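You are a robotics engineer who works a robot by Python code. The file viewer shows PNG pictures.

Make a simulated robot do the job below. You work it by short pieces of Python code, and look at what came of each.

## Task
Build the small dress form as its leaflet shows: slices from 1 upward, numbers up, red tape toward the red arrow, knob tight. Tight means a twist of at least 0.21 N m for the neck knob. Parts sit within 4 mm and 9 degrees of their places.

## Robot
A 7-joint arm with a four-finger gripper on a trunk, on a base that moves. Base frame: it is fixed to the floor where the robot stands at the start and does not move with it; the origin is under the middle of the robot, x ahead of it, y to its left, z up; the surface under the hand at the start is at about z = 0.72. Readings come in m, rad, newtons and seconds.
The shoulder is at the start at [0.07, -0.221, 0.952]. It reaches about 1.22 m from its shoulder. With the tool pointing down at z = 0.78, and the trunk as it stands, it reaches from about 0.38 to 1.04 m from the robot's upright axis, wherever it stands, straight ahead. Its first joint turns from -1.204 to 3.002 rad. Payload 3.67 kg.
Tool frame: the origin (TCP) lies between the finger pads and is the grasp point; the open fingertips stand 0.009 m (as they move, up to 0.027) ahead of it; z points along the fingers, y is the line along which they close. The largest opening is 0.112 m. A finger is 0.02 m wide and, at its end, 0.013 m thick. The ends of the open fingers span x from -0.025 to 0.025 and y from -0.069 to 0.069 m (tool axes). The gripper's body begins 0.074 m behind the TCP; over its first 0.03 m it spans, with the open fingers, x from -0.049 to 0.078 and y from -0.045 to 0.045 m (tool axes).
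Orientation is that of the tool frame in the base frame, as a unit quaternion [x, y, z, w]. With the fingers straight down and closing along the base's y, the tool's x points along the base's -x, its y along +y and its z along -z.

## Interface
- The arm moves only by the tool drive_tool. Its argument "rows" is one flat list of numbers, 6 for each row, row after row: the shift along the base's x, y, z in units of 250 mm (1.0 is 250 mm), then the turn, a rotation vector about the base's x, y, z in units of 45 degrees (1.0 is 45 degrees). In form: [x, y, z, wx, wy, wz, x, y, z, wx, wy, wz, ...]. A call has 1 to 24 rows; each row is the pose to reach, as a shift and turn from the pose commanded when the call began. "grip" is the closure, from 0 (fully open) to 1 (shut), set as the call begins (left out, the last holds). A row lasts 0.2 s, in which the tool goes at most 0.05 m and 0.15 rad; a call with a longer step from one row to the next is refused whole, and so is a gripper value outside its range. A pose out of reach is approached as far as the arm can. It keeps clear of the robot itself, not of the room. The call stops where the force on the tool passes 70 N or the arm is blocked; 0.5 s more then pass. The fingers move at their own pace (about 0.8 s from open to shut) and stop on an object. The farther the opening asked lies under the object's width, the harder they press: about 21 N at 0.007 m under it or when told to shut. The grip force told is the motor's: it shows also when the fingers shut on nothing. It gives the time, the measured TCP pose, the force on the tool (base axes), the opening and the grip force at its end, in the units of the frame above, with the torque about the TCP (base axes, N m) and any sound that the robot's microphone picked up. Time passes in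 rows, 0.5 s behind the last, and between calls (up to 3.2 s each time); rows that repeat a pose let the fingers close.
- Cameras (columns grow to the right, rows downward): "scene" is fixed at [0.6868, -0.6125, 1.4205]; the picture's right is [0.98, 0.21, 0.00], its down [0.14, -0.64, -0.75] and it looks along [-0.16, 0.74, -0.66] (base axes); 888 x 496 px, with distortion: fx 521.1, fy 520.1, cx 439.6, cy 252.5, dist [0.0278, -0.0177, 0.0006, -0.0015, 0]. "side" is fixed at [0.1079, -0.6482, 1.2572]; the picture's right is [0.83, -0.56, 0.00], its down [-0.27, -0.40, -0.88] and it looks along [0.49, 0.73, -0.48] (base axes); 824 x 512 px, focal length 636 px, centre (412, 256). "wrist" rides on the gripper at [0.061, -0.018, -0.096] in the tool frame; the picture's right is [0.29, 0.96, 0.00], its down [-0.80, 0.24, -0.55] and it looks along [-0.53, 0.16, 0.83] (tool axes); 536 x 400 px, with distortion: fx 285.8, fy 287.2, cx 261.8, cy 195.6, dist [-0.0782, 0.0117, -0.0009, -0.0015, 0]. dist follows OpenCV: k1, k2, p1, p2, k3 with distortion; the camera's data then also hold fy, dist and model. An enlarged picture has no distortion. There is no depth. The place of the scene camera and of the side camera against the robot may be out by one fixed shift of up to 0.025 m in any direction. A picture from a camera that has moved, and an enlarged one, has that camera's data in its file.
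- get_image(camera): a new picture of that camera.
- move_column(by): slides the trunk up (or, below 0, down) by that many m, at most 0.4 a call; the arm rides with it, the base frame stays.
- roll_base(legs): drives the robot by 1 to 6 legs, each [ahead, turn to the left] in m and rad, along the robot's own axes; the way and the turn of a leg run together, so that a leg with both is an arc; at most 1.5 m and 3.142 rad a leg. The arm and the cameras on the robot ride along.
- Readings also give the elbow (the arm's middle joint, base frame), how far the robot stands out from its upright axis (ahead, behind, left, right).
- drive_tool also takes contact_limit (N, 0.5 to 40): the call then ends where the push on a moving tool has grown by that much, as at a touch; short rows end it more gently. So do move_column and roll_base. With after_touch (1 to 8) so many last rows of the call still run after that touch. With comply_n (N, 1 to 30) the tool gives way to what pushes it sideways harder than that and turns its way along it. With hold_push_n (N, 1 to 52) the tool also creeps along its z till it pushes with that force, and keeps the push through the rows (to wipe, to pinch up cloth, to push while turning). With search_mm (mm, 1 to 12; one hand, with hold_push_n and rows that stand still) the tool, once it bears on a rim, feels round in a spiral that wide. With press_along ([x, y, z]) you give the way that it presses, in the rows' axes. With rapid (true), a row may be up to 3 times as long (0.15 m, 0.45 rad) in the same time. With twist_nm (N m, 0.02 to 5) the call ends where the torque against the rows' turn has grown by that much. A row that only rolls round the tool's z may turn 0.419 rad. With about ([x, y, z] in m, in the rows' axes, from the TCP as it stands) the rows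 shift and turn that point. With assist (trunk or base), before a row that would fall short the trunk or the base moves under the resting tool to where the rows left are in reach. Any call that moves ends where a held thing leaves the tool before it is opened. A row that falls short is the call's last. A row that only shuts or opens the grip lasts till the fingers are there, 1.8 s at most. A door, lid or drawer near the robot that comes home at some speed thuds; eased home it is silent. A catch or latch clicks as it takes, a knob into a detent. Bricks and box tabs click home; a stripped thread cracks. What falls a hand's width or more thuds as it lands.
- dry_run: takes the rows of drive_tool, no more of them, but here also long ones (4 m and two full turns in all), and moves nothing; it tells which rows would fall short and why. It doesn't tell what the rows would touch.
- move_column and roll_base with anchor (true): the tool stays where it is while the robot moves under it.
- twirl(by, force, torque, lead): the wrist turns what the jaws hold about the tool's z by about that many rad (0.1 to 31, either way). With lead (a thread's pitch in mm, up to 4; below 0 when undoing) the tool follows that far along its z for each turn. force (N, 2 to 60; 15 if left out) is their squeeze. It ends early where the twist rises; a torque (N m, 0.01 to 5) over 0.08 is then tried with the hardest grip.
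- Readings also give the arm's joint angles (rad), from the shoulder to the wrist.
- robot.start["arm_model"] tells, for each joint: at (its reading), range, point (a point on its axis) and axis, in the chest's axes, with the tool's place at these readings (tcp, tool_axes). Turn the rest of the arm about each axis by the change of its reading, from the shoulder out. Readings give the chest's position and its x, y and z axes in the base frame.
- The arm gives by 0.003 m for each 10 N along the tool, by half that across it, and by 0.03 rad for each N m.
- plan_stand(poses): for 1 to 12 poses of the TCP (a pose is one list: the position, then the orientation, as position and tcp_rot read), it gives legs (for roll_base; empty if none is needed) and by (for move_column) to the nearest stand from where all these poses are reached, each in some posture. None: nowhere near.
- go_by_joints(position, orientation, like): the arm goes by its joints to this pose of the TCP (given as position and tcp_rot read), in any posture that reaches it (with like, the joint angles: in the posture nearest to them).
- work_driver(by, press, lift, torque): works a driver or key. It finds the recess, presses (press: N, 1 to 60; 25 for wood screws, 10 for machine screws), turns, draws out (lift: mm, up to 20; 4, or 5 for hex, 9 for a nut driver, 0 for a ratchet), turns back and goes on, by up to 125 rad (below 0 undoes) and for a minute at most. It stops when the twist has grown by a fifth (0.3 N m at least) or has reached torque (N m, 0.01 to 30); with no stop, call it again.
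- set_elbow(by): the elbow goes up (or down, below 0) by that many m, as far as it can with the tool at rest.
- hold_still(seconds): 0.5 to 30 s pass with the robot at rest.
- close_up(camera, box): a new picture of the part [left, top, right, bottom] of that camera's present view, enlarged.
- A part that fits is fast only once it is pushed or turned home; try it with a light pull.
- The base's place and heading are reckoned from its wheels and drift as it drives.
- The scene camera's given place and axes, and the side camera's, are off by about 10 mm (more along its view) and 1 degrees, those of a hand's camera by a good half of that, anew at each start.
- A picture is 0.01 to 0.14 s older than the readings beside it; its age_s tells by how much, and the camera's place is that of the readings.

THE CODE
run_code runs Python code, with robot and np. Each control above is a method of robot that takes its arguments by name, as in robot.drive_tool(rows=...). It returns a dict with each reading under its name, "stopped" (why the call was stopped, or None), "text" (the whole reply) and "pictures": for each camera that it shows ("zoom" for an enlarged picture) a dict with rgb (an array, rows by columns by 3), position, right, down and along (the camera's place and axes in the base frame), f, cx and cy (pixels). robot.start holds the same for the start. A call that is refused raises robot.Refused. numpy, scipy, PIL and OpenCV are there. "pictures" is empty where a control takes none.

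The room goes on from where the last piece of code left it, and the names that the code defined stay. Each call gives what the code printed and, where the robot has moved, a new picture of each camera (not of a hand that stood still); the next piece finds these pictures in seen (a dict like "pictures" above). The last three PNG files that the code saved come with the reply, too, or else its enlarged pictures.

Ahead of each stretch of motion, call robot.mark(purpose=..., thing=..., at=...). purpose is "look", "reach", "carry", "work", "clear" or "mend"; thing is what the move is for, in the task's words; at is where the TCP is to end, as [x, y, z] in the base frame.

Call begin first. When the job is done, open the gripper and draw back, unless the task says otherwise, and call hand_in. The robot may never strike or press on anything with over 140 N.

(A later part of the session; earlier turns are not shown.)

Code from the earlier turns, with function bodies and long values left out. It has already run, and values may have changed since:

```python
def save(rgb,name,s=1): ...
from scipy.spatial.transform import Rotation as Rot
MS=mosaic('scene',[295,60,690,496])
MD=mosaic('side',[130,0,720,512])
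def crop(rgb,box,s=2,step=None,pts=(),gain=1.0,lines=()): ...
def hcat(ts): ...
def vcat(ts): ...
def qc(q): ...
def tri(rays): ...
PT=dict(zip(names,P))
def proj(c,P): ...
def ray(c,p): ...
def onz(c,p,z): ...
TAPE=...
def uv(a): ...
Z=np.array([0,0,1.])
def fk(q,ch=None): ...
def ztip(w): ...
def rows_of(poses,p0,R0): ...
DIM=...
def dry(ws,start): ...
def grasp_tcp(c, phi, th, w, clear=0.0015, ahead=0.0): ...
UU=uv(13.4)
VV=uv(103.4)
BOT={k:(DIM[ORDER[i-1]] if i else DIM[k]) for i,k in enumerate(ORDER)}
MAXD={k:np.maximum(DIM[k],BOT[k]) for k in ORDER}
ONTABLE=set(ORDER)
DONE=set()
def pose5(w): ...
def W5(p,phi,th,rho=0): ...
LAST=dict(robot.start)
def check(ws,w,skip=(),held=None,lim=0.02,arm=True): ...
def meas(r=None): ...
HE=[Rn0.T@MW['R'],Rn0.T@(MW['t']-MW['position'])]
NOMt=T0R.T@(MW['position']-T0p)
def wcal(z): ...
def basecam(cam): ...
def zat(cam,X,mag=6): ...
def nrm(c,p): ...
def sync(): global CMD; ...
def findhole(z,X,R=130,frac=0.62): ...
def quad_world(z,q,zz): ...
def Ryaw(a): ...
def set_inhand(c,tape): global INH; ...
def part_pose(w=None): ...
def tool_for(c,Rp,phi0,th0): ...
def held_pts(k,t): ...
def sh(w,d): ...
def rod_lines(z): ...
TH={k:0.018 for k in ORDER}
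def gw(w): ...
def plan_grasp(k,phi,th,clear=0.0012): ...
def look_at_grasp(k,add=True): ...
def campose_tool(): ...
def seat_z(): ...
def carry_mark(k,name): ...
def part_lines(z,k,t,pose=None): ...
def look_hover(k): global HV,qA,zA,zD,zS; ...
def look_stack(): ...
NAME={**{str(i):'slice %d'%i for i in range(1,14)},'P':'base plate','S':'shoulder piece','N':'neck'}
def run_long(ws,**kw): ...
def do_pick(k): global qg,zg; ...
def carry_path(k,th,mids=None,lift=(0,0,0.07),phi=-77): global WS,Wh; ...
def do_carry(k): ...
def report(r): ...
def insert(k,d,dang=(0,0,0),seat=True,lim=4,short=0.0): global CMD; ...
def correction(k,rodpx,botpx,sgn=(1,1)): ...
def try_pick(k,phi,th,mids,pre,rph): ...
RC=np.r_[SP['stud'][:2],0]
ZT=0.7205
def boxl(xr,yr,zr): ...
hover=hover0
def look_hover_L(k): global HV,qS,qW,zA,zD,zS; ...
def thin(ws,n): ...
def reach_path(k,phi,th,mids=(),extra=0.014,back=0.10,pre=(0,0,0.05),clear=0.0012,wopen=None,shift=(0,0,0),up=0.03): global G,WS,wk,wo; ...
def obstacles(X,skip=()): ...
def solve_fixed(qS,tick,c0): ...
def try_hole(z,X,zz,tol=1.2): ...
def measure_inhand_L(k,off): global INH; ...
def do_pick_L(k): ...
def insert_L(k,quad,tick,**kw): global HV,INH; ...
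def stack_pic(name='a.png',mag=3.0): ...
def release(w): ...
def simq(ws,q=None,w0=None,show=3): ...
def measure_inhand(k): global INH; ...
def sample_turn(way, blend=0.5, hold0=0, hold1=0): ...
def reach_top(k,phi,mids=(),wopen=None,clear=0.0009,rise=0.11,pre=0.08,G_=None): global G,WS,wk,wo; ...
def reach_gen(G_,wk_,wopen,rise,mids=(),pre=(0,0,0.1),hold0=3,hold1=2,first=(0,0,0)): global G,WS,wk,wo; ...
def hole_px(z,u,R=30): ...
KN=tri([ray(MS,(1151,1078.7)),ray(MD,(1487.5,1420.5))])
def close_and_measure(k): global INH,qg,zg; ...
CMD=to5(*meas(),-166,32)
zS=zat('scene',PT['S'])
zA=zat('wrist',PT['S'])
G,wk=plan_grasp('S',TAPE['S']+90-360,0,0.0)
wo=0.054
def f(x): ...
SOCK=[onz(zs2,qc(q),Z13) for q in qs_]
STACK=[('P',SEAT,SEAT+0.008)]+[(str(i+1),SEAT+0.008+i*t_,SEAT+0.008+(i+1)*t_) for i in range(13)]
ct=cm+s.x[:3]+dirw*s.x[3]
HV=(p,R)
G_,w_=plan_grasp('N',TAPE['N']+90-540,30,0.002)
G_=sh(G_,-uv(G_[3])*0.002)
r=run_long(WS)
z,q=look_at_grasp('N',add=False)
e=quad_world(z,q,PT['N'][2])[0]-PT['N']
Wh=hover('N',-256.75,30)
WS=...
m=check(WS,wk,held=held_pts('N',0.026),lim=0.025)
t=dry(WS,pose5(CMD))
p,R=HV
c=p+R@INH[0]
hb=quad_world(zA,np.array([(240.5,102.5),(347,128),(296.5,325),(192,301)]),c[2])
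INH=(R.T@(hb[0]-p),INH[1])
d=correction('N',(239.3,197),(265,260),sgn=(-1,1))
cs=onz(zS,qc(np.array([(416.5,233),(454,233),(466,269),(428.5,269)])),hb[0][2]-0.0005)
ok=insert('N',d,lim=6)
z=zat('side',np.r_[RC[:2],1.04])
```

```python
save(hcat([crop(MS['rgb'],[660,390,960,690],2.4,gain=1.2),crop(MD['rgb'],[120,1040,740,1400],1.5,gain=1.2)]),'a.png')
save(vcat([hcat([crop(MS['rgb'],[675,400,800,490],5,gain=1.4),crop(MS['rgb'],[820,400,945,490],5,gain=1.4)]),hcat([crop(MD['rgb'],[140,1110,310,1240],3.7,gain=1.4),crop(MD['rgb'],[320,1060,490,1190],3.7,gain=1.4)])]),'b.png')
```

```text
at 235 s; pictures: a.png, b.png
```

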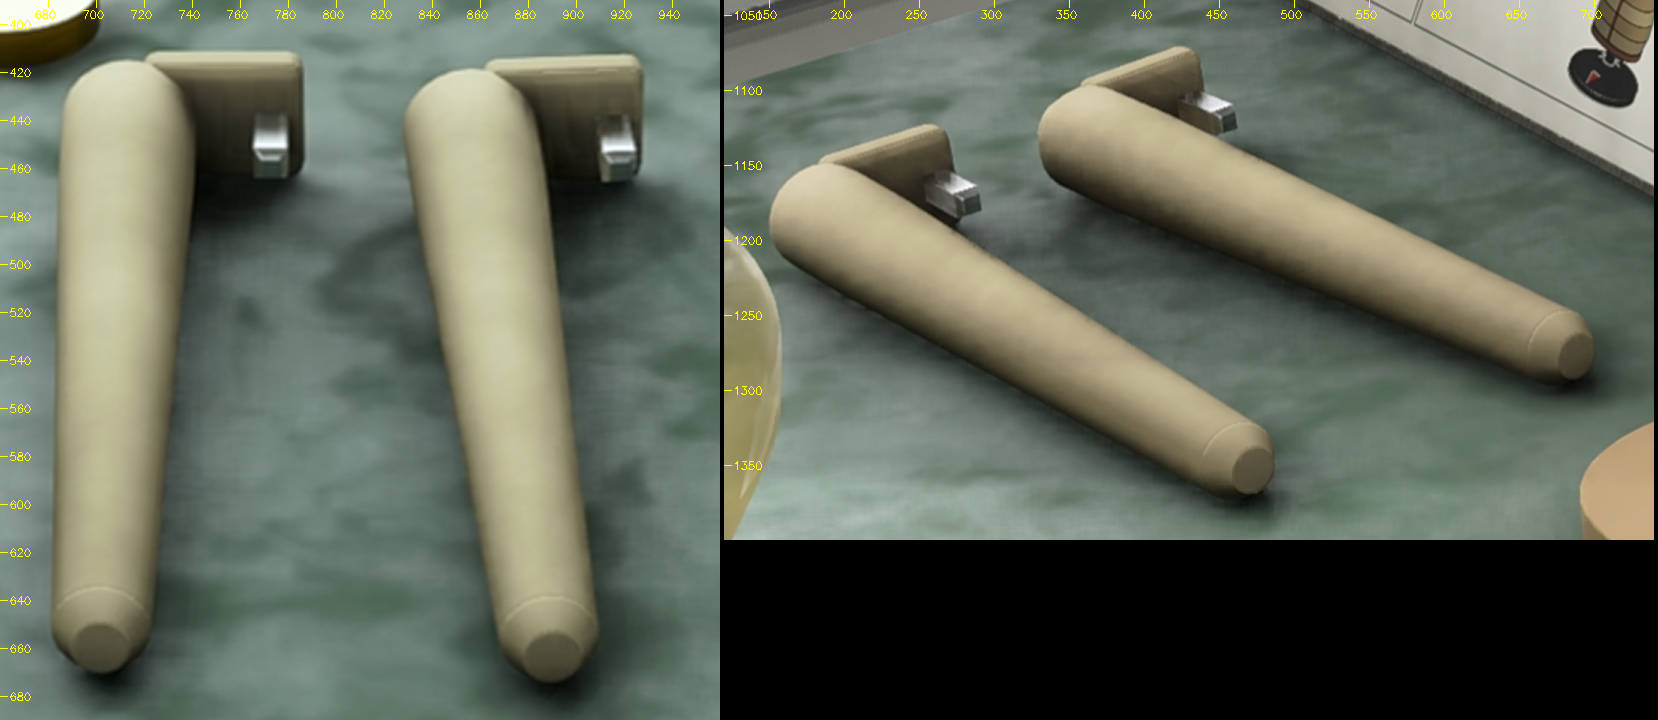

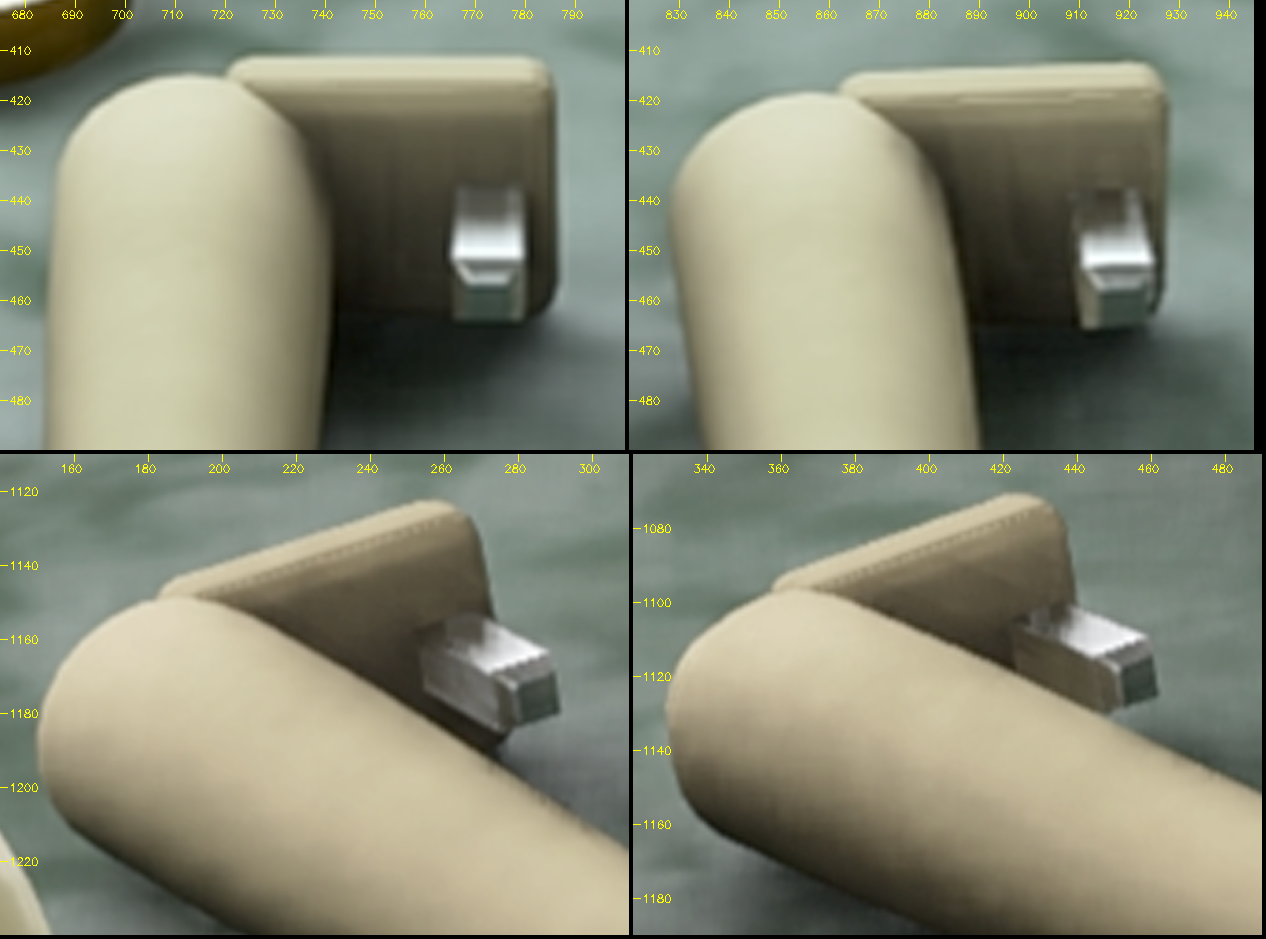

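```python
def T2(a,b):
    X=tri([ray(MS,a),ray(MD,b)]); print(np.round(X,4),'uv',np.round([X@UU,X@VV],4),'err',np.round(np.r_[proj(MS,X)[0]-a,proj(MD,X)[0]-b],1)); return X
ARM=[{},{}]
ARM[0]['tip']=T2((702,660),(472.5,1353)); ARM[1]['tip']=T2((890,664),(687,1277))
ARM[0]['peg']=T2((772.8,460.5),(285.5,1175.5)); ARM[1]['peg']=T2((918.5,461.5),(456,1121.5))
ARM[0]['pb']=T2((766,437.5),(252,1158)); ARM[1]['pb']=T2((908.5,438),(421.5,1105))
ARM[0]['pc']=T2((782,412.5),(259,1123.5)); ARM[1]['pc']=T2((923,413),(426,1071.5))
ARM[0]['pd']=T2((724,412.5),(186,1145)); ARM[1]['pd']=T2((865,415.5),(361,1092.5))
for i,(L,R_) in enumerate([((686,440),(741,445)),((828,445),(884,445))]):
    a,b=onz(MS,L,0.733),onz(MS,R_,0.733); print('top end',(a+b)/2,np.linalg.norm((a-b)@UU))
for (L,R_) in [((682,650),(723,650)),((867,652),(909.5,652))]:
    a,b=onz(MS,L,0.729),onz(MS,R_,0.729); print('hand end',(a+b)/2,np.linalg.norm((a-b)@UU))
PT['W']=onz(MS,(662,384),0.728); TAPE['W']=193.25; DIM['W']=BOT['W']=(18,18,18); MAXD['W']=np.array(DIM['W']); TH['W']=0.0075; NAME['W']='washer'; NAME['K']='neck knob'
c=basecam('scene'); print('blinds foot / wall', [onz(c,p_,z_)@VV for p_,z_ in (((330,122),0.72),((330,122),0.65),((300,272),0.0))])
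```

```text
[0.3783 0.4369 0.7281] uv [0.4692 0.3373] err [-0.  -0.3  0.2  0.3]
[0.4531 0.4517 0.728 ] uv [0.5455 0.3344] err [-0.1 -0.6  0.4  0.6]
[0.3685 0.5945 0.7325] uv [0.4963 0.4929] err [-0.1 -0.4  0.3  0.5]
[0.4313 0.6091 0.732 ] uv [0.5608 0.4926] err [-0.  -0.2  0.1  0.2]
[0.362  0.6085 0.7355] uv [0.4931 0.508 ] err [-0.1 -0.3  0.2  0.4]
[0.424  0.6221 0.7356] uv [0.5566 0.5069] err [ 0.   0.2 -0.1 -0.2]
[0.3678 0.6154 0.7446] uv [0.5004 0.5134] err [ 0.1  0.4 -0.3 -0.5]
[0.4291 0.6285 0.7449] uv [0.5631 0.512 ] err [ 0.1  0.6 -0.4 -0.7]
[0.3424 0.6104 0.7444] uv [0.4745 0.5144] err [-0.1 -0.3  0.2  0.3]
[0.4043 0.6209 0.745 ] uv [0.5372 0.5103] err [-0.1 -0.3  0.2  0.4]
top end [0.3392 0.6029 0.733 ] 0.024614574089404626
top end [0.4016 0.6153 0.733 ] 0.024939093711247307
hand end [0.377  0.4426 0.729 ] 0.016681112004159282
hand end [0.4509 0.4584 0.729 ] 0.017295574551314995
blinds foot / wall [np.float64(0.5996487175742627), np.float64(0.7348107713569566), np.float64(0.7450797740369026)]
at 235 s; pictures: none, as the robot has not moved
```

```python
import inspect
print(STACK, ONTABLE if not callable(ONTABLE) else ONTABLE(), DONE)
print({k:(DIM['W'],BOT['W'],MAXD['W'],TH['W'],TAPE['W'],NAME['W']) for k in ['W']})
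```

```text
[('P', 0.7712, 0.7792), ('1', np.float64(0.7792), np.float64(0.7970122401334527)), ('2', np.float64(0.7970122401334527), np.float64(0.8148244802669055)), ('3', np.float64(0.8148244802669055), np.float64(0.8326367204003582)), ('4', np.float64(0.8326367204003582), np.float64(0.850448960533811)), ('5', np.float64(0.850448960533811), np.float64(0.8682612006672638)), ('6', np.float64(0.8682612006672638), np.float64(0.8860734408007165)), ('7', np.float64(0.8860734408007165), np.float64(0.9038856809341692)), ('8', np.float64(0.9038856809341692), np.float64(0.9216979210676219)), ('9', np.float64(0.9216979210676219), np.float64(0.9395101612010748)), ('10', np.float64(0.9395101612010748), np.float64(0.9573224013345274)), ('11', np.float64(0.9573224013345274), np.float64(0.9751346414679802)), ('12', np.float64(0.9751346414679802), np.float64(0.992946881601433)), ('13', np.float64(0.992946881601433), np.float64(1.0107591217348857)), ('S', np.float64(1.0107591217348857), np.float64(1.0244591217348857)), ('N', np.float64(1.0244591217348857), np.float64(1.0501591217348858))] set() set()
{'W': ((18, 18, 18), (18, 18, 18), array([18, 18, 18]), 0.0075, 193.25, 'washer')}
at 235 s; pictures: none, as the robot has not moved
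```

```python
from PIL import Image
ims=[]
for c in ['scene','side','wrist']:
    r=robot.get_image(camera=c); Image.fromarray(r['pictures'][c]['rgb']).save('/tmp/now_%s.png'%c)
```

```text
at 235 s; pictures: now_scene.png, now_side.png, now_wrist.png
```

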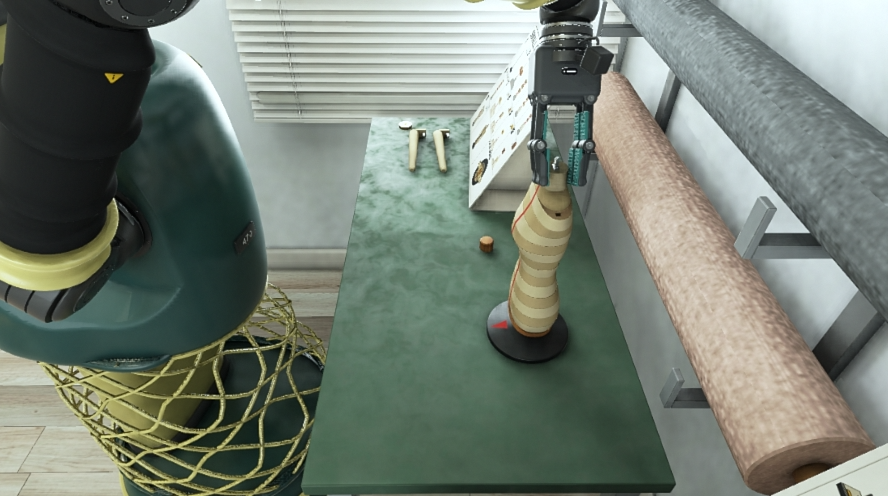

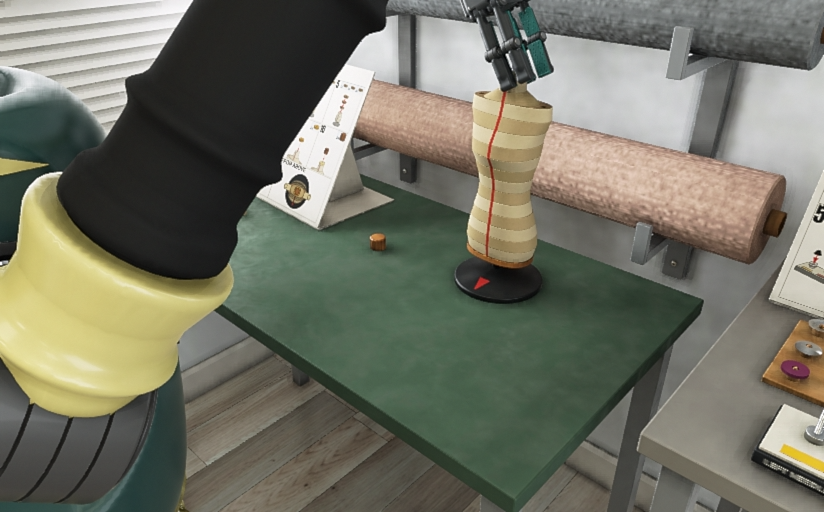

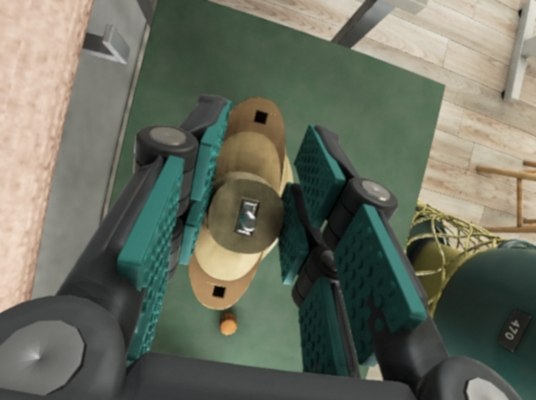

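```python
Wp=np.array(PT['W']); print(Wp)
wk=0.036; wo=0.056
G=W5([Wp[0],Wp[1],ZT+0.0012+ztip(wk)],-166.6,0); print(G)
Pre=sh(G,[0,0,0.04])
way=[CMD,sh(CMD,uv(103.25)*0.03+[0,0,0.07]),W5([0.45,0.36,1.07],0,0),sh(G,[0,0,0.15]),Pre]
WS=sample_turn(way,blend=[(0.4,0.3),0.5,(0.5,0.7)],hold0=2,hold1=1)
check(WS,wo,lim=0.08); simq(WS); print(dry(WS,pose5(CMD))[:400])
```

```text
[0.2995 0.6595 0.728 ]
[   0.2995    0.6595    0.7483 -166.6       0.        0.    ]
rows 23 | stack S 8mm(finger@0.2), stack N 11mm(finger@0.2), rod 20mm(finger@0.2), stack 13 21mm(finger@0.2), stack 12 38mm(finger@0.2), table 43mm(finger@23.0), stack 11 56mm(finger@0.2), stack 10 74mm(finger@0.2) | q [ 1.91 -0.4   1.53  1.21  1.9   1.41  1.68]
3 [2.6 0.1 1.  1.5 2.2 1.7 2.3] 0.000 [ 0.38 -0.25  1.37]
6 [2.6 0.  1.2 1.6 2.3 1.6 2.3] 0.000 [ 0.37 -0.2   1.38]
9 [ 2.5 -0.1  1.3  1.6  2.3  1.6  2.2] 0.000 [ 0.38 -0.15  1.37]
12 [ 2.5 -0.2  1.5  1.5  2.3  1.5  2.2] 0.000 [ 0.39 -0.06  1.33]
15 [ 2.4 -0.4  1.5  1.4  2.2  1.5  2. ] 0.025 [0.4  0.02 1.28]
18 [ 2.3 -0.4  1.6  1.2  2.1  1.4  1.8] 0.194 [0.43 0.02 1.24]
21 [ 2.  -0.4  1.5  1.2  2.   1.4  1.7] 0.300 [0.49 0.02 1.16]
would fall short: row 13, 15, 16, 17, 18, 19, 20, 21, 22, 23 (row 13: the arm would meet the robot's body; short by 0.012 m and 0.017 rad; no clear posture reaches the last pose from here; with assist the robot looks for a place from which the rows are in reach)
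at 235 s; pictures: scene, wrist, side
```

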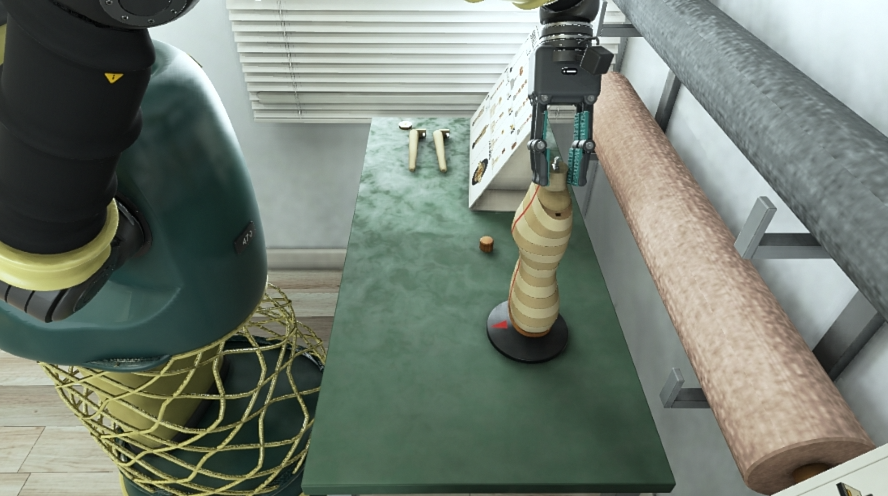

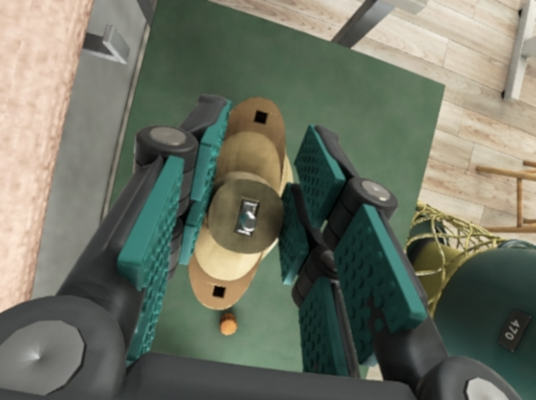

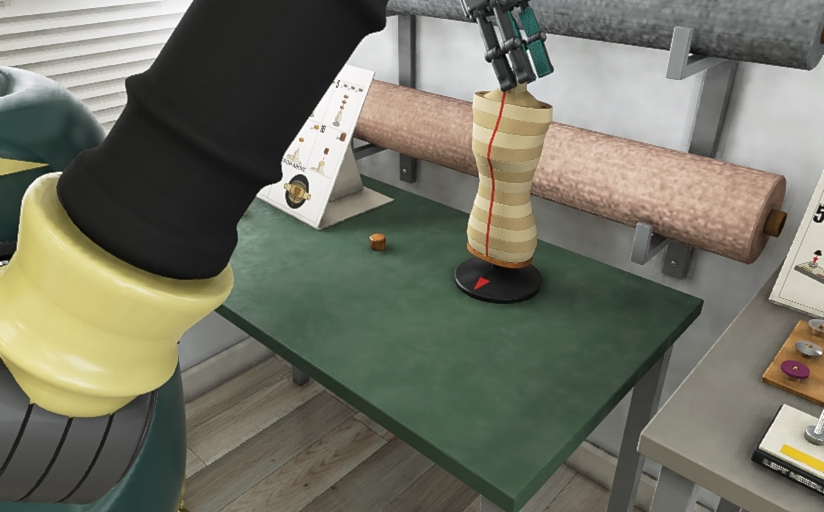

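```python
def trial(G,mid=[0.47,0.30,1.07],pre=0.12):
    way=[CMD,sh(CMD,uv(103.25)*0.03+[0,0,0.07]),W5(mid,0,0),sh(G,[0,0,pre]),G]
    ws=sample_turn(way,blend=[(0.4,0.3),0.5,(0.5,0.7)],hold0=2,hold1=1)
    return ws,dry(ws,pose5(CMD))[:330]
for phi,th in [(-77,32),(-77,45),(-77,20),(-50,32),(-110,32),(-30,35)]:
    G=W5(grasp_tcp(Wp,phi,th,0.036,0.0012),phi,th)
    print('W',phi,th,trial(G)[1])
for nm,c in [('A0',(0.35,0.56,0.745)),('A1',(0.415,0.572,0.745))]:
    for phi,th in [(-77,0),(-77,20),(-77,40)]:
        print(nm,phi,th,trial(W5(c,phi,th))[1])
```

```text
W -77 32 would fall short: row 19, 20, 21, 22, 23, 24 (row 19: joint 2 at its end (1 is at the shoulder); short by 0.083 m and 0.297 rad; no clear posture reaches the last pose from here; with assist the robot looks for a place from which the rows are in reach)
W -77 45 would fall short: row 19, 20, 21, 22, 23, 24 (row 19: joint 2 at its end (1 is at the shoulder); short by 0.039 m and 0.14 rad; no clear posture reaches the last pose from here; it does with the tool turned by [0.297, 0.332, 0.262] rad about the base axes; with assist the robot looks for a place from which the rows are in reach)
W -77 20 would fall short: row 18, 19, 20, 21, 22, 23, 24 (row 18: the arm would meet the robot's body; short by 0.042 m and 0.14 rad; no clear posture reaches the last pose from here; with assist the robot looks for a place from which the rows are in reach)
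W -50 32 would fall short: row 19, 20, 21, 22, 23, 24 (row 19: joint 2 at its end (1 is at the shoulder); short by 0.023 m and 0.087 rad; no clear posture reaches the last pose from here; with assist the robot looks for a place from which the rows are in reach)
W -110 32 would fall short: row 15, 16, 17, 18, 19, 20, 21, 22, 23, 24 (row 15: the arm would meet the robot's body; short by 0.023 m and 0.07 rad; no clear posture reaches the last pose from here; with assist the robot looks for a place from which the rows are in reach)
W -30 35 would fall short: row 20, 21, 22, 23, 24 (row 20: joint 2 at its end (1 is at the shoulder); short by 0.055 m and 0.227 rad; no clear posture reaches the last pose from here; with assist the robot looks for a place from which the rows are in reach)
A0 -77 0 would fall short: row 19, 20, 21, 22, 23, 24 (row 19: joint 2 at its end (1 is at the shoulder); short by 0.048 m and 0.192 rad; no clear posture reaches the last pose from here; it does with the tool turned by [0.506, 0.122, 0.0] rad about the base axes; with assist the robot looks for a place from which the rows are in reach)
A0 -77 20 would fall short: row 21, 22, 23, 24 (row 21: joint 2 at its end (1 is at the shoulder); short by 0.036 m and 0.14 rad; the last pose is in reach with the trunk moved by -0.2 m; with assist the robot looks for a place from which the rows are in reach)
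A0 -77 40 every row is in reach
A1 -77 0 would fall short: row 19, 20, 21, 22, 23, 24 (row 19: joint 2 at its end (1 is at the shoulder); short by 0.042 m and 0.175 rad; no clear posture reaches the last pose from here; it does with the tool turned by [0.506, 0.122, 0.0] rad about the base axes; with assist the robot looks for a place from which the rows are in reach)
A1 -77 20 would fall short: row 21, 22, 23, 24 (row 21: joint 2 at its end (1 is at the shoulder); short by 0.013 m and 0.052 rad; the last pose is in reach with the trunk moved by -0.2 m; with assist the robot looks for a place from which the rows are in reach)
A1 -77 40 every row is in reach
at 235 s; pictures: scene, wrist, side
```

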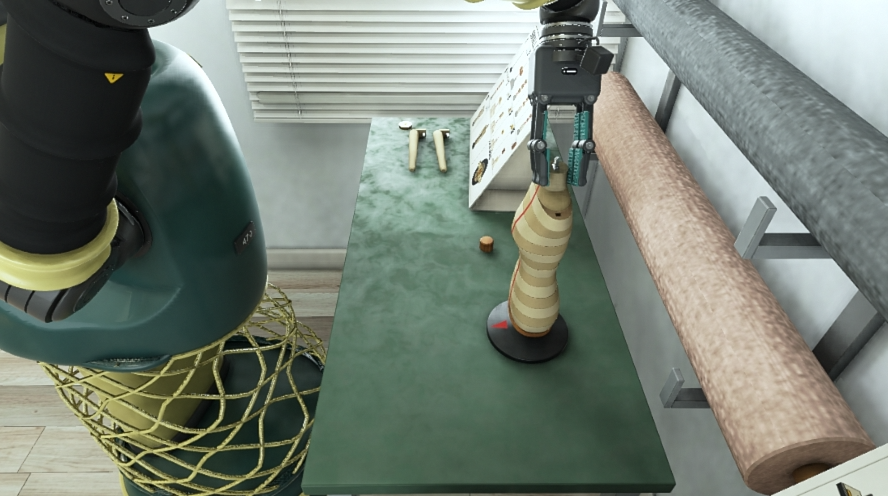

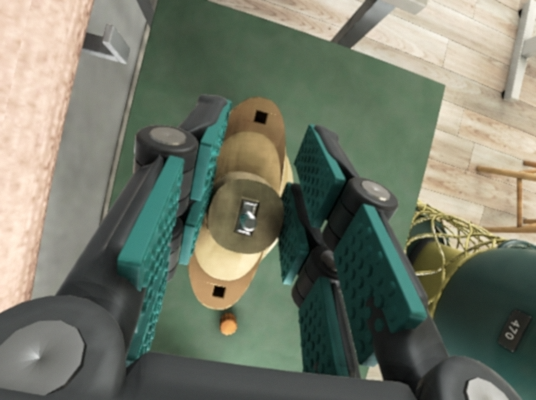

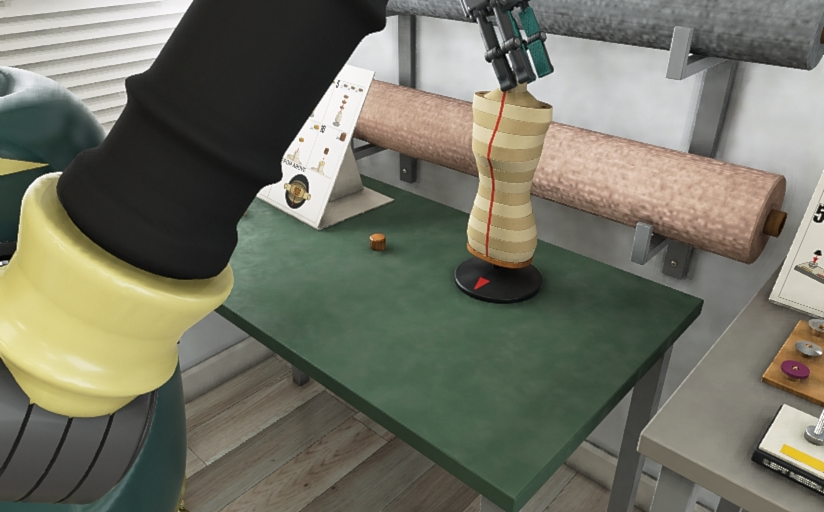

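```python
for k,z0,z1 in STACK: print(k,'%.4f %.4f'%(z0,z1),np.round(DIM[k],1),np.round(BOT[k],1))
print(ARM[0]); print(ARM[1]); print(SOCK)
def P7(w):
    p,R=pose5(w); return [float(x) for x in np.r_[p,Rot.from_matrix(R).as_quat()]]
def UV(u,v,z): return u*UU+v*VV+z*Z
ru,rv=RC[0]*UU[0]+RC[1]*UU[1],RC[0]*VV[0]+RC[1]*VV[1]; print(ru,rv)
base=[W5([Wp[0],Wp[1],0.748],-166,0),W5([RC[0],RC[1],1.085],-77,0),W5([KN[0],KN[1],0.75],-77,0)]
for al in (0,20,35):
    ps=base+[W5([0.355,0.54,0.752],103.3,al),W5([0.42,0.555,0.752],107.4,al),W5(UV(ru-0.02,rv+0.079,0.93),193.3,90-al),W5(UV(ru,rv-0.079,1.02),13.3,0)]
    print(al,robot.plan_stand(poses=[P7(w) for w in ps])['text'][:300])
print('washer only',robot.plan_stand(poses=[P7(w) for w in base])['text'][:300])
```

```text
P 0.7712 0.7792 [54.4 36.  35.6] [54.4 36.  35.6]
1 0.7792 0.7970 [56.5 36.  41.2] [52 34 34]
2 0.7970 0.8148 [54.5 36.  40.6] [56.5 36.  41.2]
3 0.8148 0.8326 [50.4 34.6 35.6] [54.5 36.  40.6]
4 0.8326 0.8504 [45.8 32.8 30.6] [50.4 34.6 35.6]
5 0.8504 0.8683 [40.6 30.  26.6] [45.8 32.8 30.6]
6 0.8683 0.8861 [38.6 28.6 24.8] [40.6 30.  26.6]
7 0.8861 0.9039 [42.  32.  26.6] [38.6 28.6 24.8]
8 0.9039 0.9217 [45.6 36.6 29.8] [42.  32.  26.6]
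9 0.9217 0.9395 [49.6 46.4 31.6] [45.6 36.6 29.8]
10 0.9395 0.9573 [51.6 43.6 32.6] [49.6 46.4 31.6]
11 0.9573 0.9751 [55.6 33.6 31.8] [51.6 43.6 32.6]
12 0.9751 0.9929 [62.5 25.6 28. ] [55.6 33.6 31.8]
13 0.9929 1.0108 [61.8 20.6 23.6] [62.5 25.6 28. ]
S 1.0108 1.0245 [19.  16.6 18. ] [42.5 20.6 23.8]
N 1.0245 1.0502 [16 16 16] [19.  16.8 18. ]
{'tip': array([0.3783, 0.4369, 0.7281]), 'peg': array([0.3685, 0.5945, 0.7325]), 'pb': array([0.362 , 0.6085, 0.7355]), 'pc': array([0.3678, 0.6154, 0.7446]), 'pd': array([0.3424, 0.6104, 0.7444])}
{'tip': array([0.4531, 0.4517, 0.728 ]), 'peg': array([0.4313, 0.6091, 0.732 ]), 'pb': array([0.424 , 0.6221, 0.7356]), 'pc': array([0.4291, 0.6285, 0.7449]), 'pd': array([0.4043, 0.6209, 0.745 ])}
[array([0.6888, 0.049 , 1.0108]), array([ 0.7122, -0.0501,  1.0108])]
0.6810268896863315 -0.16291623429320087
0 legs: [[0.0, -1.25], [-0.2372, 0.0], [0.0, 1.25]]
by: 0.0
20 legs: [[0.0, -1.107], [-0.1677, 0.0], [0.0, 1.368]]
by: 0.0
35 legs: [[0.0, -1.571], [-0.225, 0.0], [0.0, 1.571]]
by: 0.0
washer only legs: [[0.0, -1.571], [-0.075, 0.0], [0.0, 1.833]]
by: 0.0
at 235 s; pictures: scene, wrist, side
```

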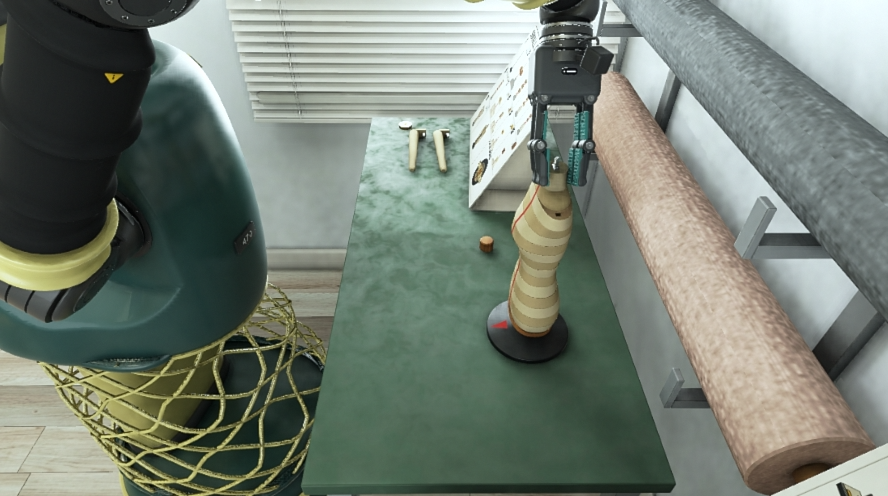

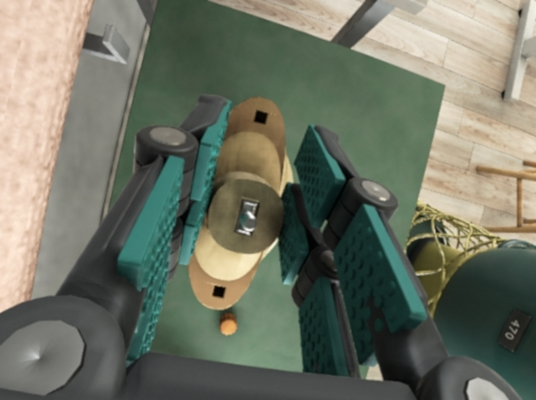

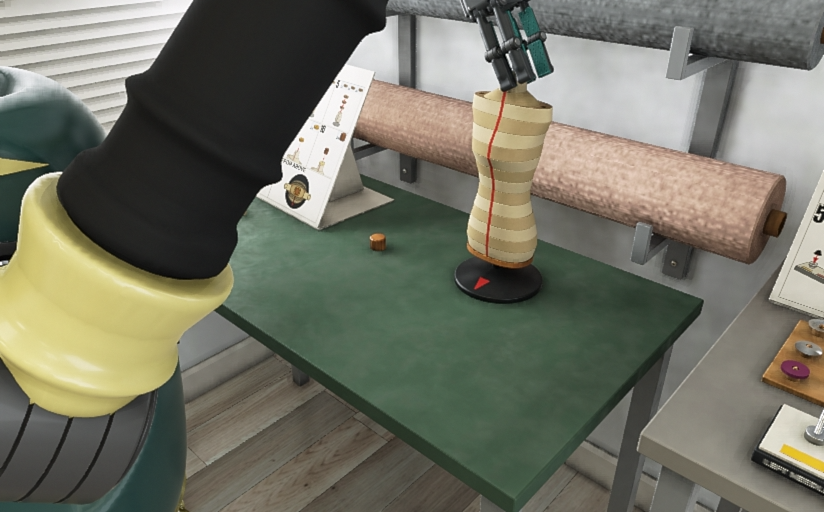

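```python
def virt(w,b):
    w=np.array(w,float); w[:3]=Ryaw(-np.degrees(b[2]))@(w[:3]-[b[0],b[1],0]); w[3]-=np.degrees(b[2]); return w
def vdry(ws,b,pre=()):
    return robot.dry_run(rows=rows_of([pose5(w) for w in list(pre)+[virt(w,b) for w in ws]],*pose5(CMD)))['text'][:260]
L0=sh(CMD,uv(103.25)*0.03+[0,0,0.09])
for psi in (0.35,0.5,0.65,0.8):
    b=(0,0,psi)
    st=virt(L0,(0,0,-psi))
    G=W5([Wp[0],Wp[1],0.748],-150,0)
    ws=[(st+sh(G,[0,0,0.3]))/2,sh(G,[0,0,0.2]),G]
    print(psi,'W',vdry(ws,b,[L0]))
    for al in (0,20,35):
        G=W5([0.355,0.54,0.752],103.3-360,al)
        ws=[(st+sh(G,[0,0,0.3]))/2,sh(G,[0,0,0.2]),G]
        print(psi,'A0',al,vdry(ws,b,[L0]))
```

```text
0.35 W would fall short: row 3, 4 (row 3: joint 2 at its end (1 is at the shoulder); short by 0.024 m and 0.07 rad; no clear posture reaches the last pose from here; it does with the tool turned by [0.262, 0.052, 0.0] rad about the base axes; with assist the robot lo
0.35 A0 0 would fall short: row 3, 4 (row 3: the arm would meet the robot's body; short by 0.009 m and 0.017 rad; another posture of the arm reaches the last pose; with assist the robot looks for a place from which the rows are in reach)
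0.35 A0 20 would fall short: row 3, 4 (row 3: the arm would meet the robot's body; short by 0.063 m and 0.052 rad; another posture of the arm reaches the last pose; with assist the robot looks for a place from which the rows are in reach)
0.35 A0 35 would fall short: row 3, 4 (row 3: the arm would meet the robot's body; short by 0.095 m and 0.052 rad; no clear posture reaches the last pose from here; it does with the tool turned by [0.209, 0.122, -0.105] rad about the base axes; with assist the robot look
0.5 W every row is in reach
0.5 A0 0 would fall short: row 4 (row 4: the arm would meet the robot's body; short by 0.086 m and 0.0 rad; the last pose is in reach with the trunk moved by -0.1 m; with assist the robot looks for a place from which the rows are in reach)
0.5 A0 20 would fall short: row 3, 4 (row 3: the arm would meet the robot's body; short by 0.022 m and 0.035 rad; another posture of the arm reaches the last pose; with assist the robot looks for a place from which the rows are in reach)
0.5 A0 35 would fall short: row 3, 4 (row 3: the arm would meet the robot's body; short by 0.049 m and 0.052 rad; another posture of the arm reaches the last pose; with assist the robot looks for a place from which the rows are in reach)
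0.65 W every row is in reach
0.65 A0 0 every row is in reach
0.65 A0 20 would fall short: row 4 (row 4: the arm would meet the robot's body; short by 0.131 m and 0.0 rad; another posture of the arm reaches the last pose; with assist the robot looks for a place from which the rows are in reach)
0.65 A0 35 would fall short: row 3, 4 (row 3: the arm would meet the robot's body; short by 0.012 m and 0.017 rad; another posture of the arm reaches the last pose; with assist the robot looks for a place from which the rows are in reach)
0.8 W every row is in reach
0.8 A0 0 every row is in reach
0.8 A0 20 every row is in reach
0.8 A0 35 would fall short: row 4 (row 4: the arm would meet the robot's body; short by 0.08 m and 0.0 rad; the last pose is in reach with the trunk moved by 0.1 m; with assist the robot looks for a place from which the rows are in reach)
at 235 s; pictures: scene, wrist, side
```

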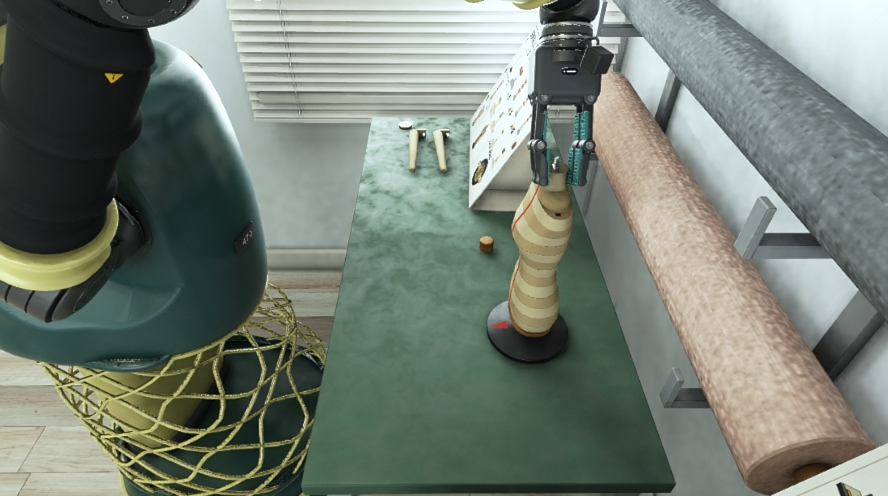

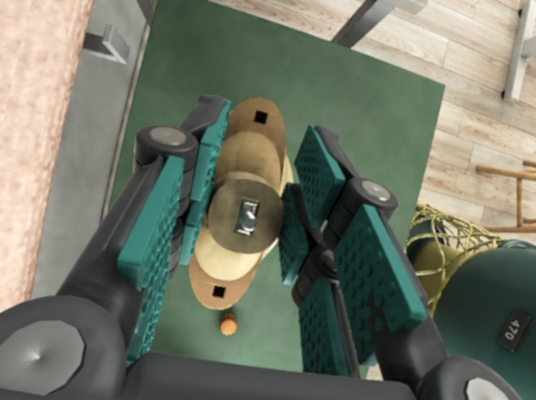

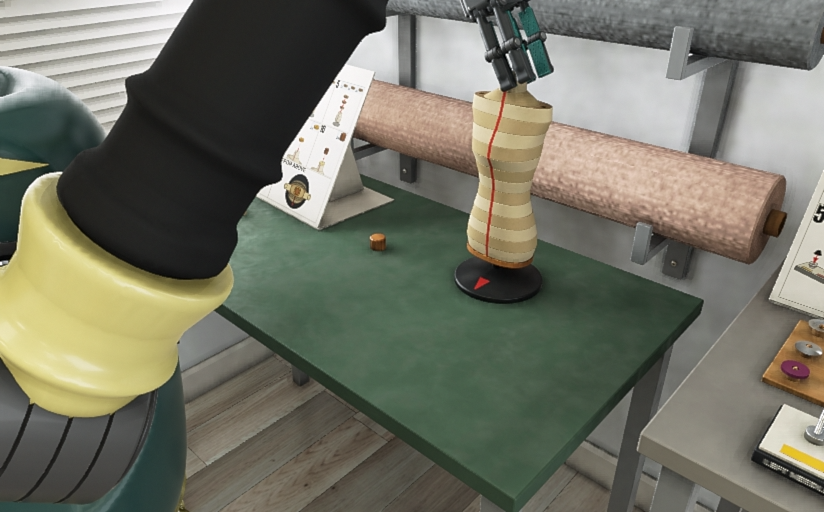

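```python
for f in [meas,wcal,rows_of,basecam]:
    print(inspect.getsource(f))
print(HE, NOMt)
def seq(b):
    st=virt(L0,(0,0,-b[2])); st[:2]+=b[:2]
    Gw=W5([Wp[0],Wp[1],0.748],-77,0); Pw=W5([RC[0],RC[1],1.09],-77,0); Gk=W5([KN[0],KN[1],0.75],-77,0)
    Ga=W5([0.365,0.496,0.748],-77,0); H=W5(UV(ru-0.017,rv+0.079,0.926),-166.6,90)
    a=[sh(Gw,[0,0,0.2]),Gw,sh(Gw,[0.05,-0.1,0.25]),sh(Pw,[0,0,0.03]),sh(Gk,[0,0,0.3]),Gk,sh(Gk,[0,0,0.3]),Pw,sh(Ga,[0.03,-0.05,0.25]),Ga,sh(Ga,[0,0,0.12])]
    c=[W5([0.53,0.28,0.92],-125,45),sh(H,-0.05*UU+0.05*VV+0.01*Z),H,sh(H,-0.02*Z)]
    return a,c
for b in [(0,0,0.65),(-0.095,-0.03,0.6),(-0.145,-0.04,0.55),(-0.04,0.22,0.25)]:
    a,c=seq(b); print(b,vdry(a+c,b,[L0]))
    q=simq([L0],show=0); w0=L0
    for w in a+c:
        wv=virt(w,b); ws=[w0+(wv-w0)*t for t in np.linspace(0,1,9)[1:]]; q=simq(ws,q,w0,show=0); w0=wv
        if w is c[0] or w is c[1] or w is c[-1] or w is a[1] or w is a[7]: print('   ',np.round(q,2),np.round(Ryaw(np.degrees(b[2]))@fk(q,np.array(LAST['chest position']))[2][3]+[b[0],b[1],0],2))
```

```text
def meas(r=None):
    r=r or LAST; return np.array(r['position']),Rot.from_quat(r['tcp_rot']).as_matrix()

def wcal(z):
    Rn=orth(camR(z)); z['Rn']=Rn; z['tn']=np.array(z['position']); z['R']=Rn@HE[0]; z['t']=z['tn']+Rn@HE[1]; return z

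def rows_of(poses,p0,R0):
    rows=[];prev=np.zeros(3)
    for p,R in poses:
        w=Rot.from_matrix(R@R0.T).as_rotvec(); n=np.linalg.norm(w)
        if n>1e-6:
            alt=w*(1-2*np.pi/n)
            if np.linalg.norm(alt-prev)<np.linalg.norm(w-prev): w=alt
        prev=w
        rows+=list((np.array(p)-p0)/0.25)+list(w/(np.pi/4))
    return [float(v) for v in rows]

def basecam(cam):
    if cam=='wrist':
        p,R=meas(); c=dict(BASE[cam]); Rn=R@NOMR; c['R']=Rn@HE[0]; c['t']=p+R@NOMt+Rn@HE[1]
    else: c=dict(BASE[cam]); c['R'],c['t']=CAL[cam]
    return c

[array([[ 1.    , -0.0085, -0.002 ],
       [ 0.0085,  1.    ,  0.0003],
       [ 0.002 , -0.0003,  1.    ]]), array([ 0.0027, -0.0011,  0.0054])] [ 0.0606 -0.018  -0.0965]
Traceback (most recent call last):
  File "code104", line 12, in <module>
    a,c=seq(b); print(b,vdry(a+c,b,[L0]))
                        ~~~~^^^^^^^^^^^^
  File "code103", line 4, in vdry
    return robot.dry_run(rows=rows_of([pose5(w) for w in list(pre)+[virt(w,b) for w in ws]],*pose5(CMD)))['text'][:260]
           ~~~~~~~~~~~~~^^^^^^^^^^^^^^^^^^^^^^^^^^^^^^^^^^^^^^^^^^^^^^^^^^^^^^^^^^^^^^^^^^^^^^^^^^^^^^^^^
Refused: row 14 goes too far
at 235 s; pictures: scene, wrist, side
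```

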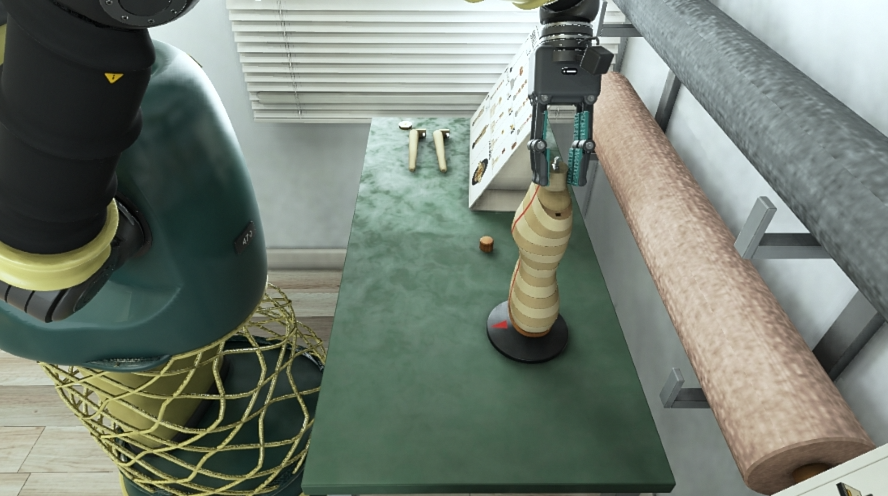

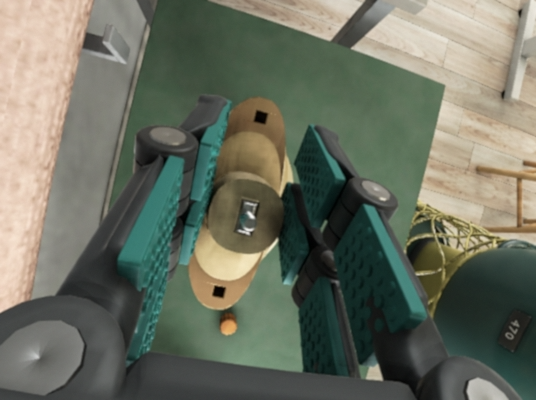

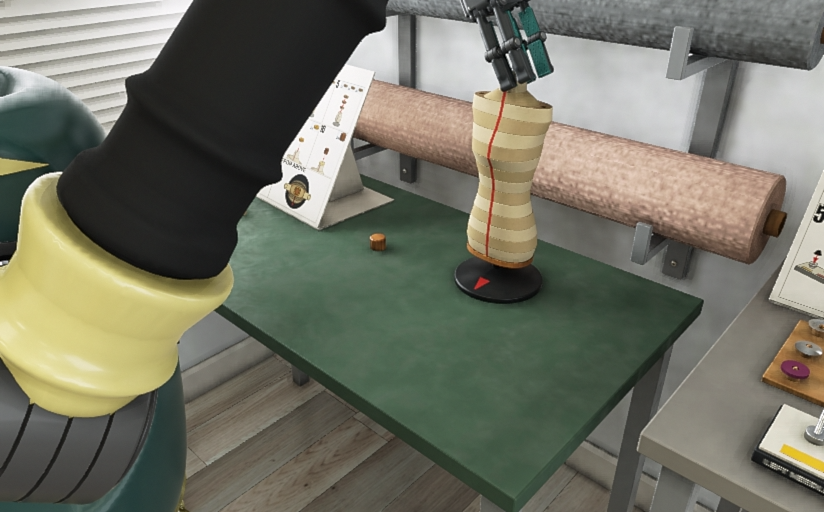

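```python
def simv(ws,b,q=None,w0=None,dz=0):
    q=np.array(LAST['joint angles']) if q is None else q; w0=CMD if w0 is None else w0
    for w in ws:
        wv=sh(virt(w,b),[0,0,-dz]); q=simq([w0+(wv-w0)*t for t in np.linspace(0,1,9)[1:]],q,w0,show=0); w0=wv
        e=np.linalg.norm(fk(q,np.array(LAST['chest position']))[0]-wv[:3])
        el=Ryaw(np.degrees(b[2]))@fk(q,np.array(LAST['chest position']))[2][3]+[b[0],b[1],dz]
        print('   ',np.round(q,2),'elbow uvz',np.round([el@UU,el@VV,el[2]],2),'e %.3f'%e)
    return q,w0
for b in [(0,0,0.65),(-0.095,-0.03,0.6),(-0.04,0.22,0.25)]:
    a,c=seq(b); print(b,vdry(a[:8],b,[L0])); print(b,vdry(a[8:]+c,b,[L0]))
    simv([a[0],a[1],a[3],a[5],a[9]]+c,b)
```

```text
(0, 0, 0.65) every row is in reach
(0, 0, 0.65) would fall short: row 6, 7, 8 (row 6: joint 4 at its end (1 is at the shoulder); short by 0.172 m and 1.03 rad; the last pose is in reach with the trunk moved by 0.2 m; with assist the robot looks for a place from which the rows are in reach)
    [ 2.02 -0.11  1.47  1.34  2.04  1.54  0.27] elbow uvz [0.54 0.1  1.17] e 0.000
    [ 1.84 -0.13  1.31  1.44  1.88  1.32  0.35] elbow uvz [0.57 0.12 1.08] e 0.000
    [ 2.4   1.19  1.38  1.86  2.06  2.01 -0.39] elbow uvz [ 0.49 -0.54  1.11] e 0.005
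    [2.01 0.93 1.1  2.18 1.72 1.33 0.02] elbow uvz [ 0.6  -0.41  1.08] e 0.000
    [1.91 0.19 1.26 1.87 1.83 1.25 0.44] elbow uvz [ 0.63 -0.03  1.11] e 0.000
    [2.2  0.92 1.24 2.47 1.17 1.16 1.38] elbow uvz [ 0.57 -0.42  1.14] e 0.000
    [2.13 1.05 0.93 2.51 0.11 2.01 1.9 ] elbow uvz [ 0.56 -0.47  1.08] e 0.108
    [ 2.18  1.27  0.83  2.51 -0.01  1.77  1.79] elbow uvz [ 0.5  -0.56  1.03] e 0.089
    [ 2.13  1.26  0.82  2.51 -0.07  1.78  1.82] elbow uvz [ 0.51 -0.55  1.03] e 0.085
(-0.095, -0.03, 0.6) every row is in reach
(-0.095, -0.03, 0.6) every row is in reach
    [ 1.98 -0.16  1.44  1.12  2.02  1.58  0.06] elbow uvz [0.44 0.09 1.15] e 0.000
    [ 1.79 -0.16  1.31  1.23  1.89  1.37  0.13] elbow uvz [0.47 0.1  1.05] e 0.000
    [ 2.33  1.03  1.31  1.61  1.98  1.95 -0.59] elbow uvz [ 0.41 -0.51  1.15] e 0.000
    [ 1.97  0.82  1.1   1.93  1.77  1.32 -0.18] elbow uvz [ 0.51 -0.4   1.08] e 0.000
    [1.89 0.17 1.23 1.67 1.87 1.27 0.21] elbow uvz [ 0.53 -0.06  1.1 ] e 0.000
    [2.16 0.88 1.2  2.26 1.18 1.01 1.19] elbow uvz [ 0.47 -0.43  1.14] e 0.000
    [2.02 1.04 1.04 2.51 0.07 1.77 1.84] elbow uvz [ 0.45 -0.49  1.06] e 0.000
    [ 2.03  1.18  0.99  2.45 -0.    1.58  1.8 ] elbow uvz [ 0.41 -0.55  1.03] e 0.000
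    [ 2.    1.18  0.97  2.44 -0.04  1.59  1.82] elbow uvz [ 0.42 -0.55  1.03] e 0.000
(-0.04, 0.22, 0.25) every row is in reach
(-0.04, 0.22, 0.25) would fall short: row 6, 7, 8 (row 6: joint 4 at its end (1 is at the shoulder); short by 0.167 m and 1.047 rad; the last pose is in reach with the trunk moved by 0.1 m; with assist the robot looks for a place from which the rows are in reach)
    [ 2.07 -0.1   1.61  1.72  2.06  1.48  0.27] elbow uvz [0.54 0.1  1.2 ] e 0.000
    [ 1.9  -0.16  1.37  1.82  1.84  1.26  0.35] elbow uvz [0.57 0.13 1.11] e 0.000
    [ 2.27  1.03  1.41  1.66  1.98  1.97 -0.86] elbow uvz [ 0.33 -0.42  1.14] e 0.000
    [ 1.96  0.88  1.15  2.14  1.72  1.35 -0.35] elbow uvz [ 0.43 -0.37  1.07] e 0.000
    [1.92 0.18 1.31 2.13 1.78 1.23 0.32] elbow uvz [ 0.58 -0.05  1.12] e 0.000
    [2.05 1.04 1.39 2.47 1.33 0.96 0.89] elbow uvz [ 0.36 -0.42  1.08] e 0.000
    [ 1.77  1.36  1.31  2.51 -0.06  1.33  1.64] elbow uvz [ 0.24 -0.5   0.97] e 0.096
    [ 1.76  1.42  1.3   2.51 -0.09  1.14  1.65] elbow uvz [ 0.21 -0.5   0.96] e 0.017
    [ 1.72  1.41  1.28  2.51 -0.15  1.15  1.68] elbow uvz [ 0.21 -0.5   0.96] e 0.015
at 235 s; pictures: scene, wrist, side
```

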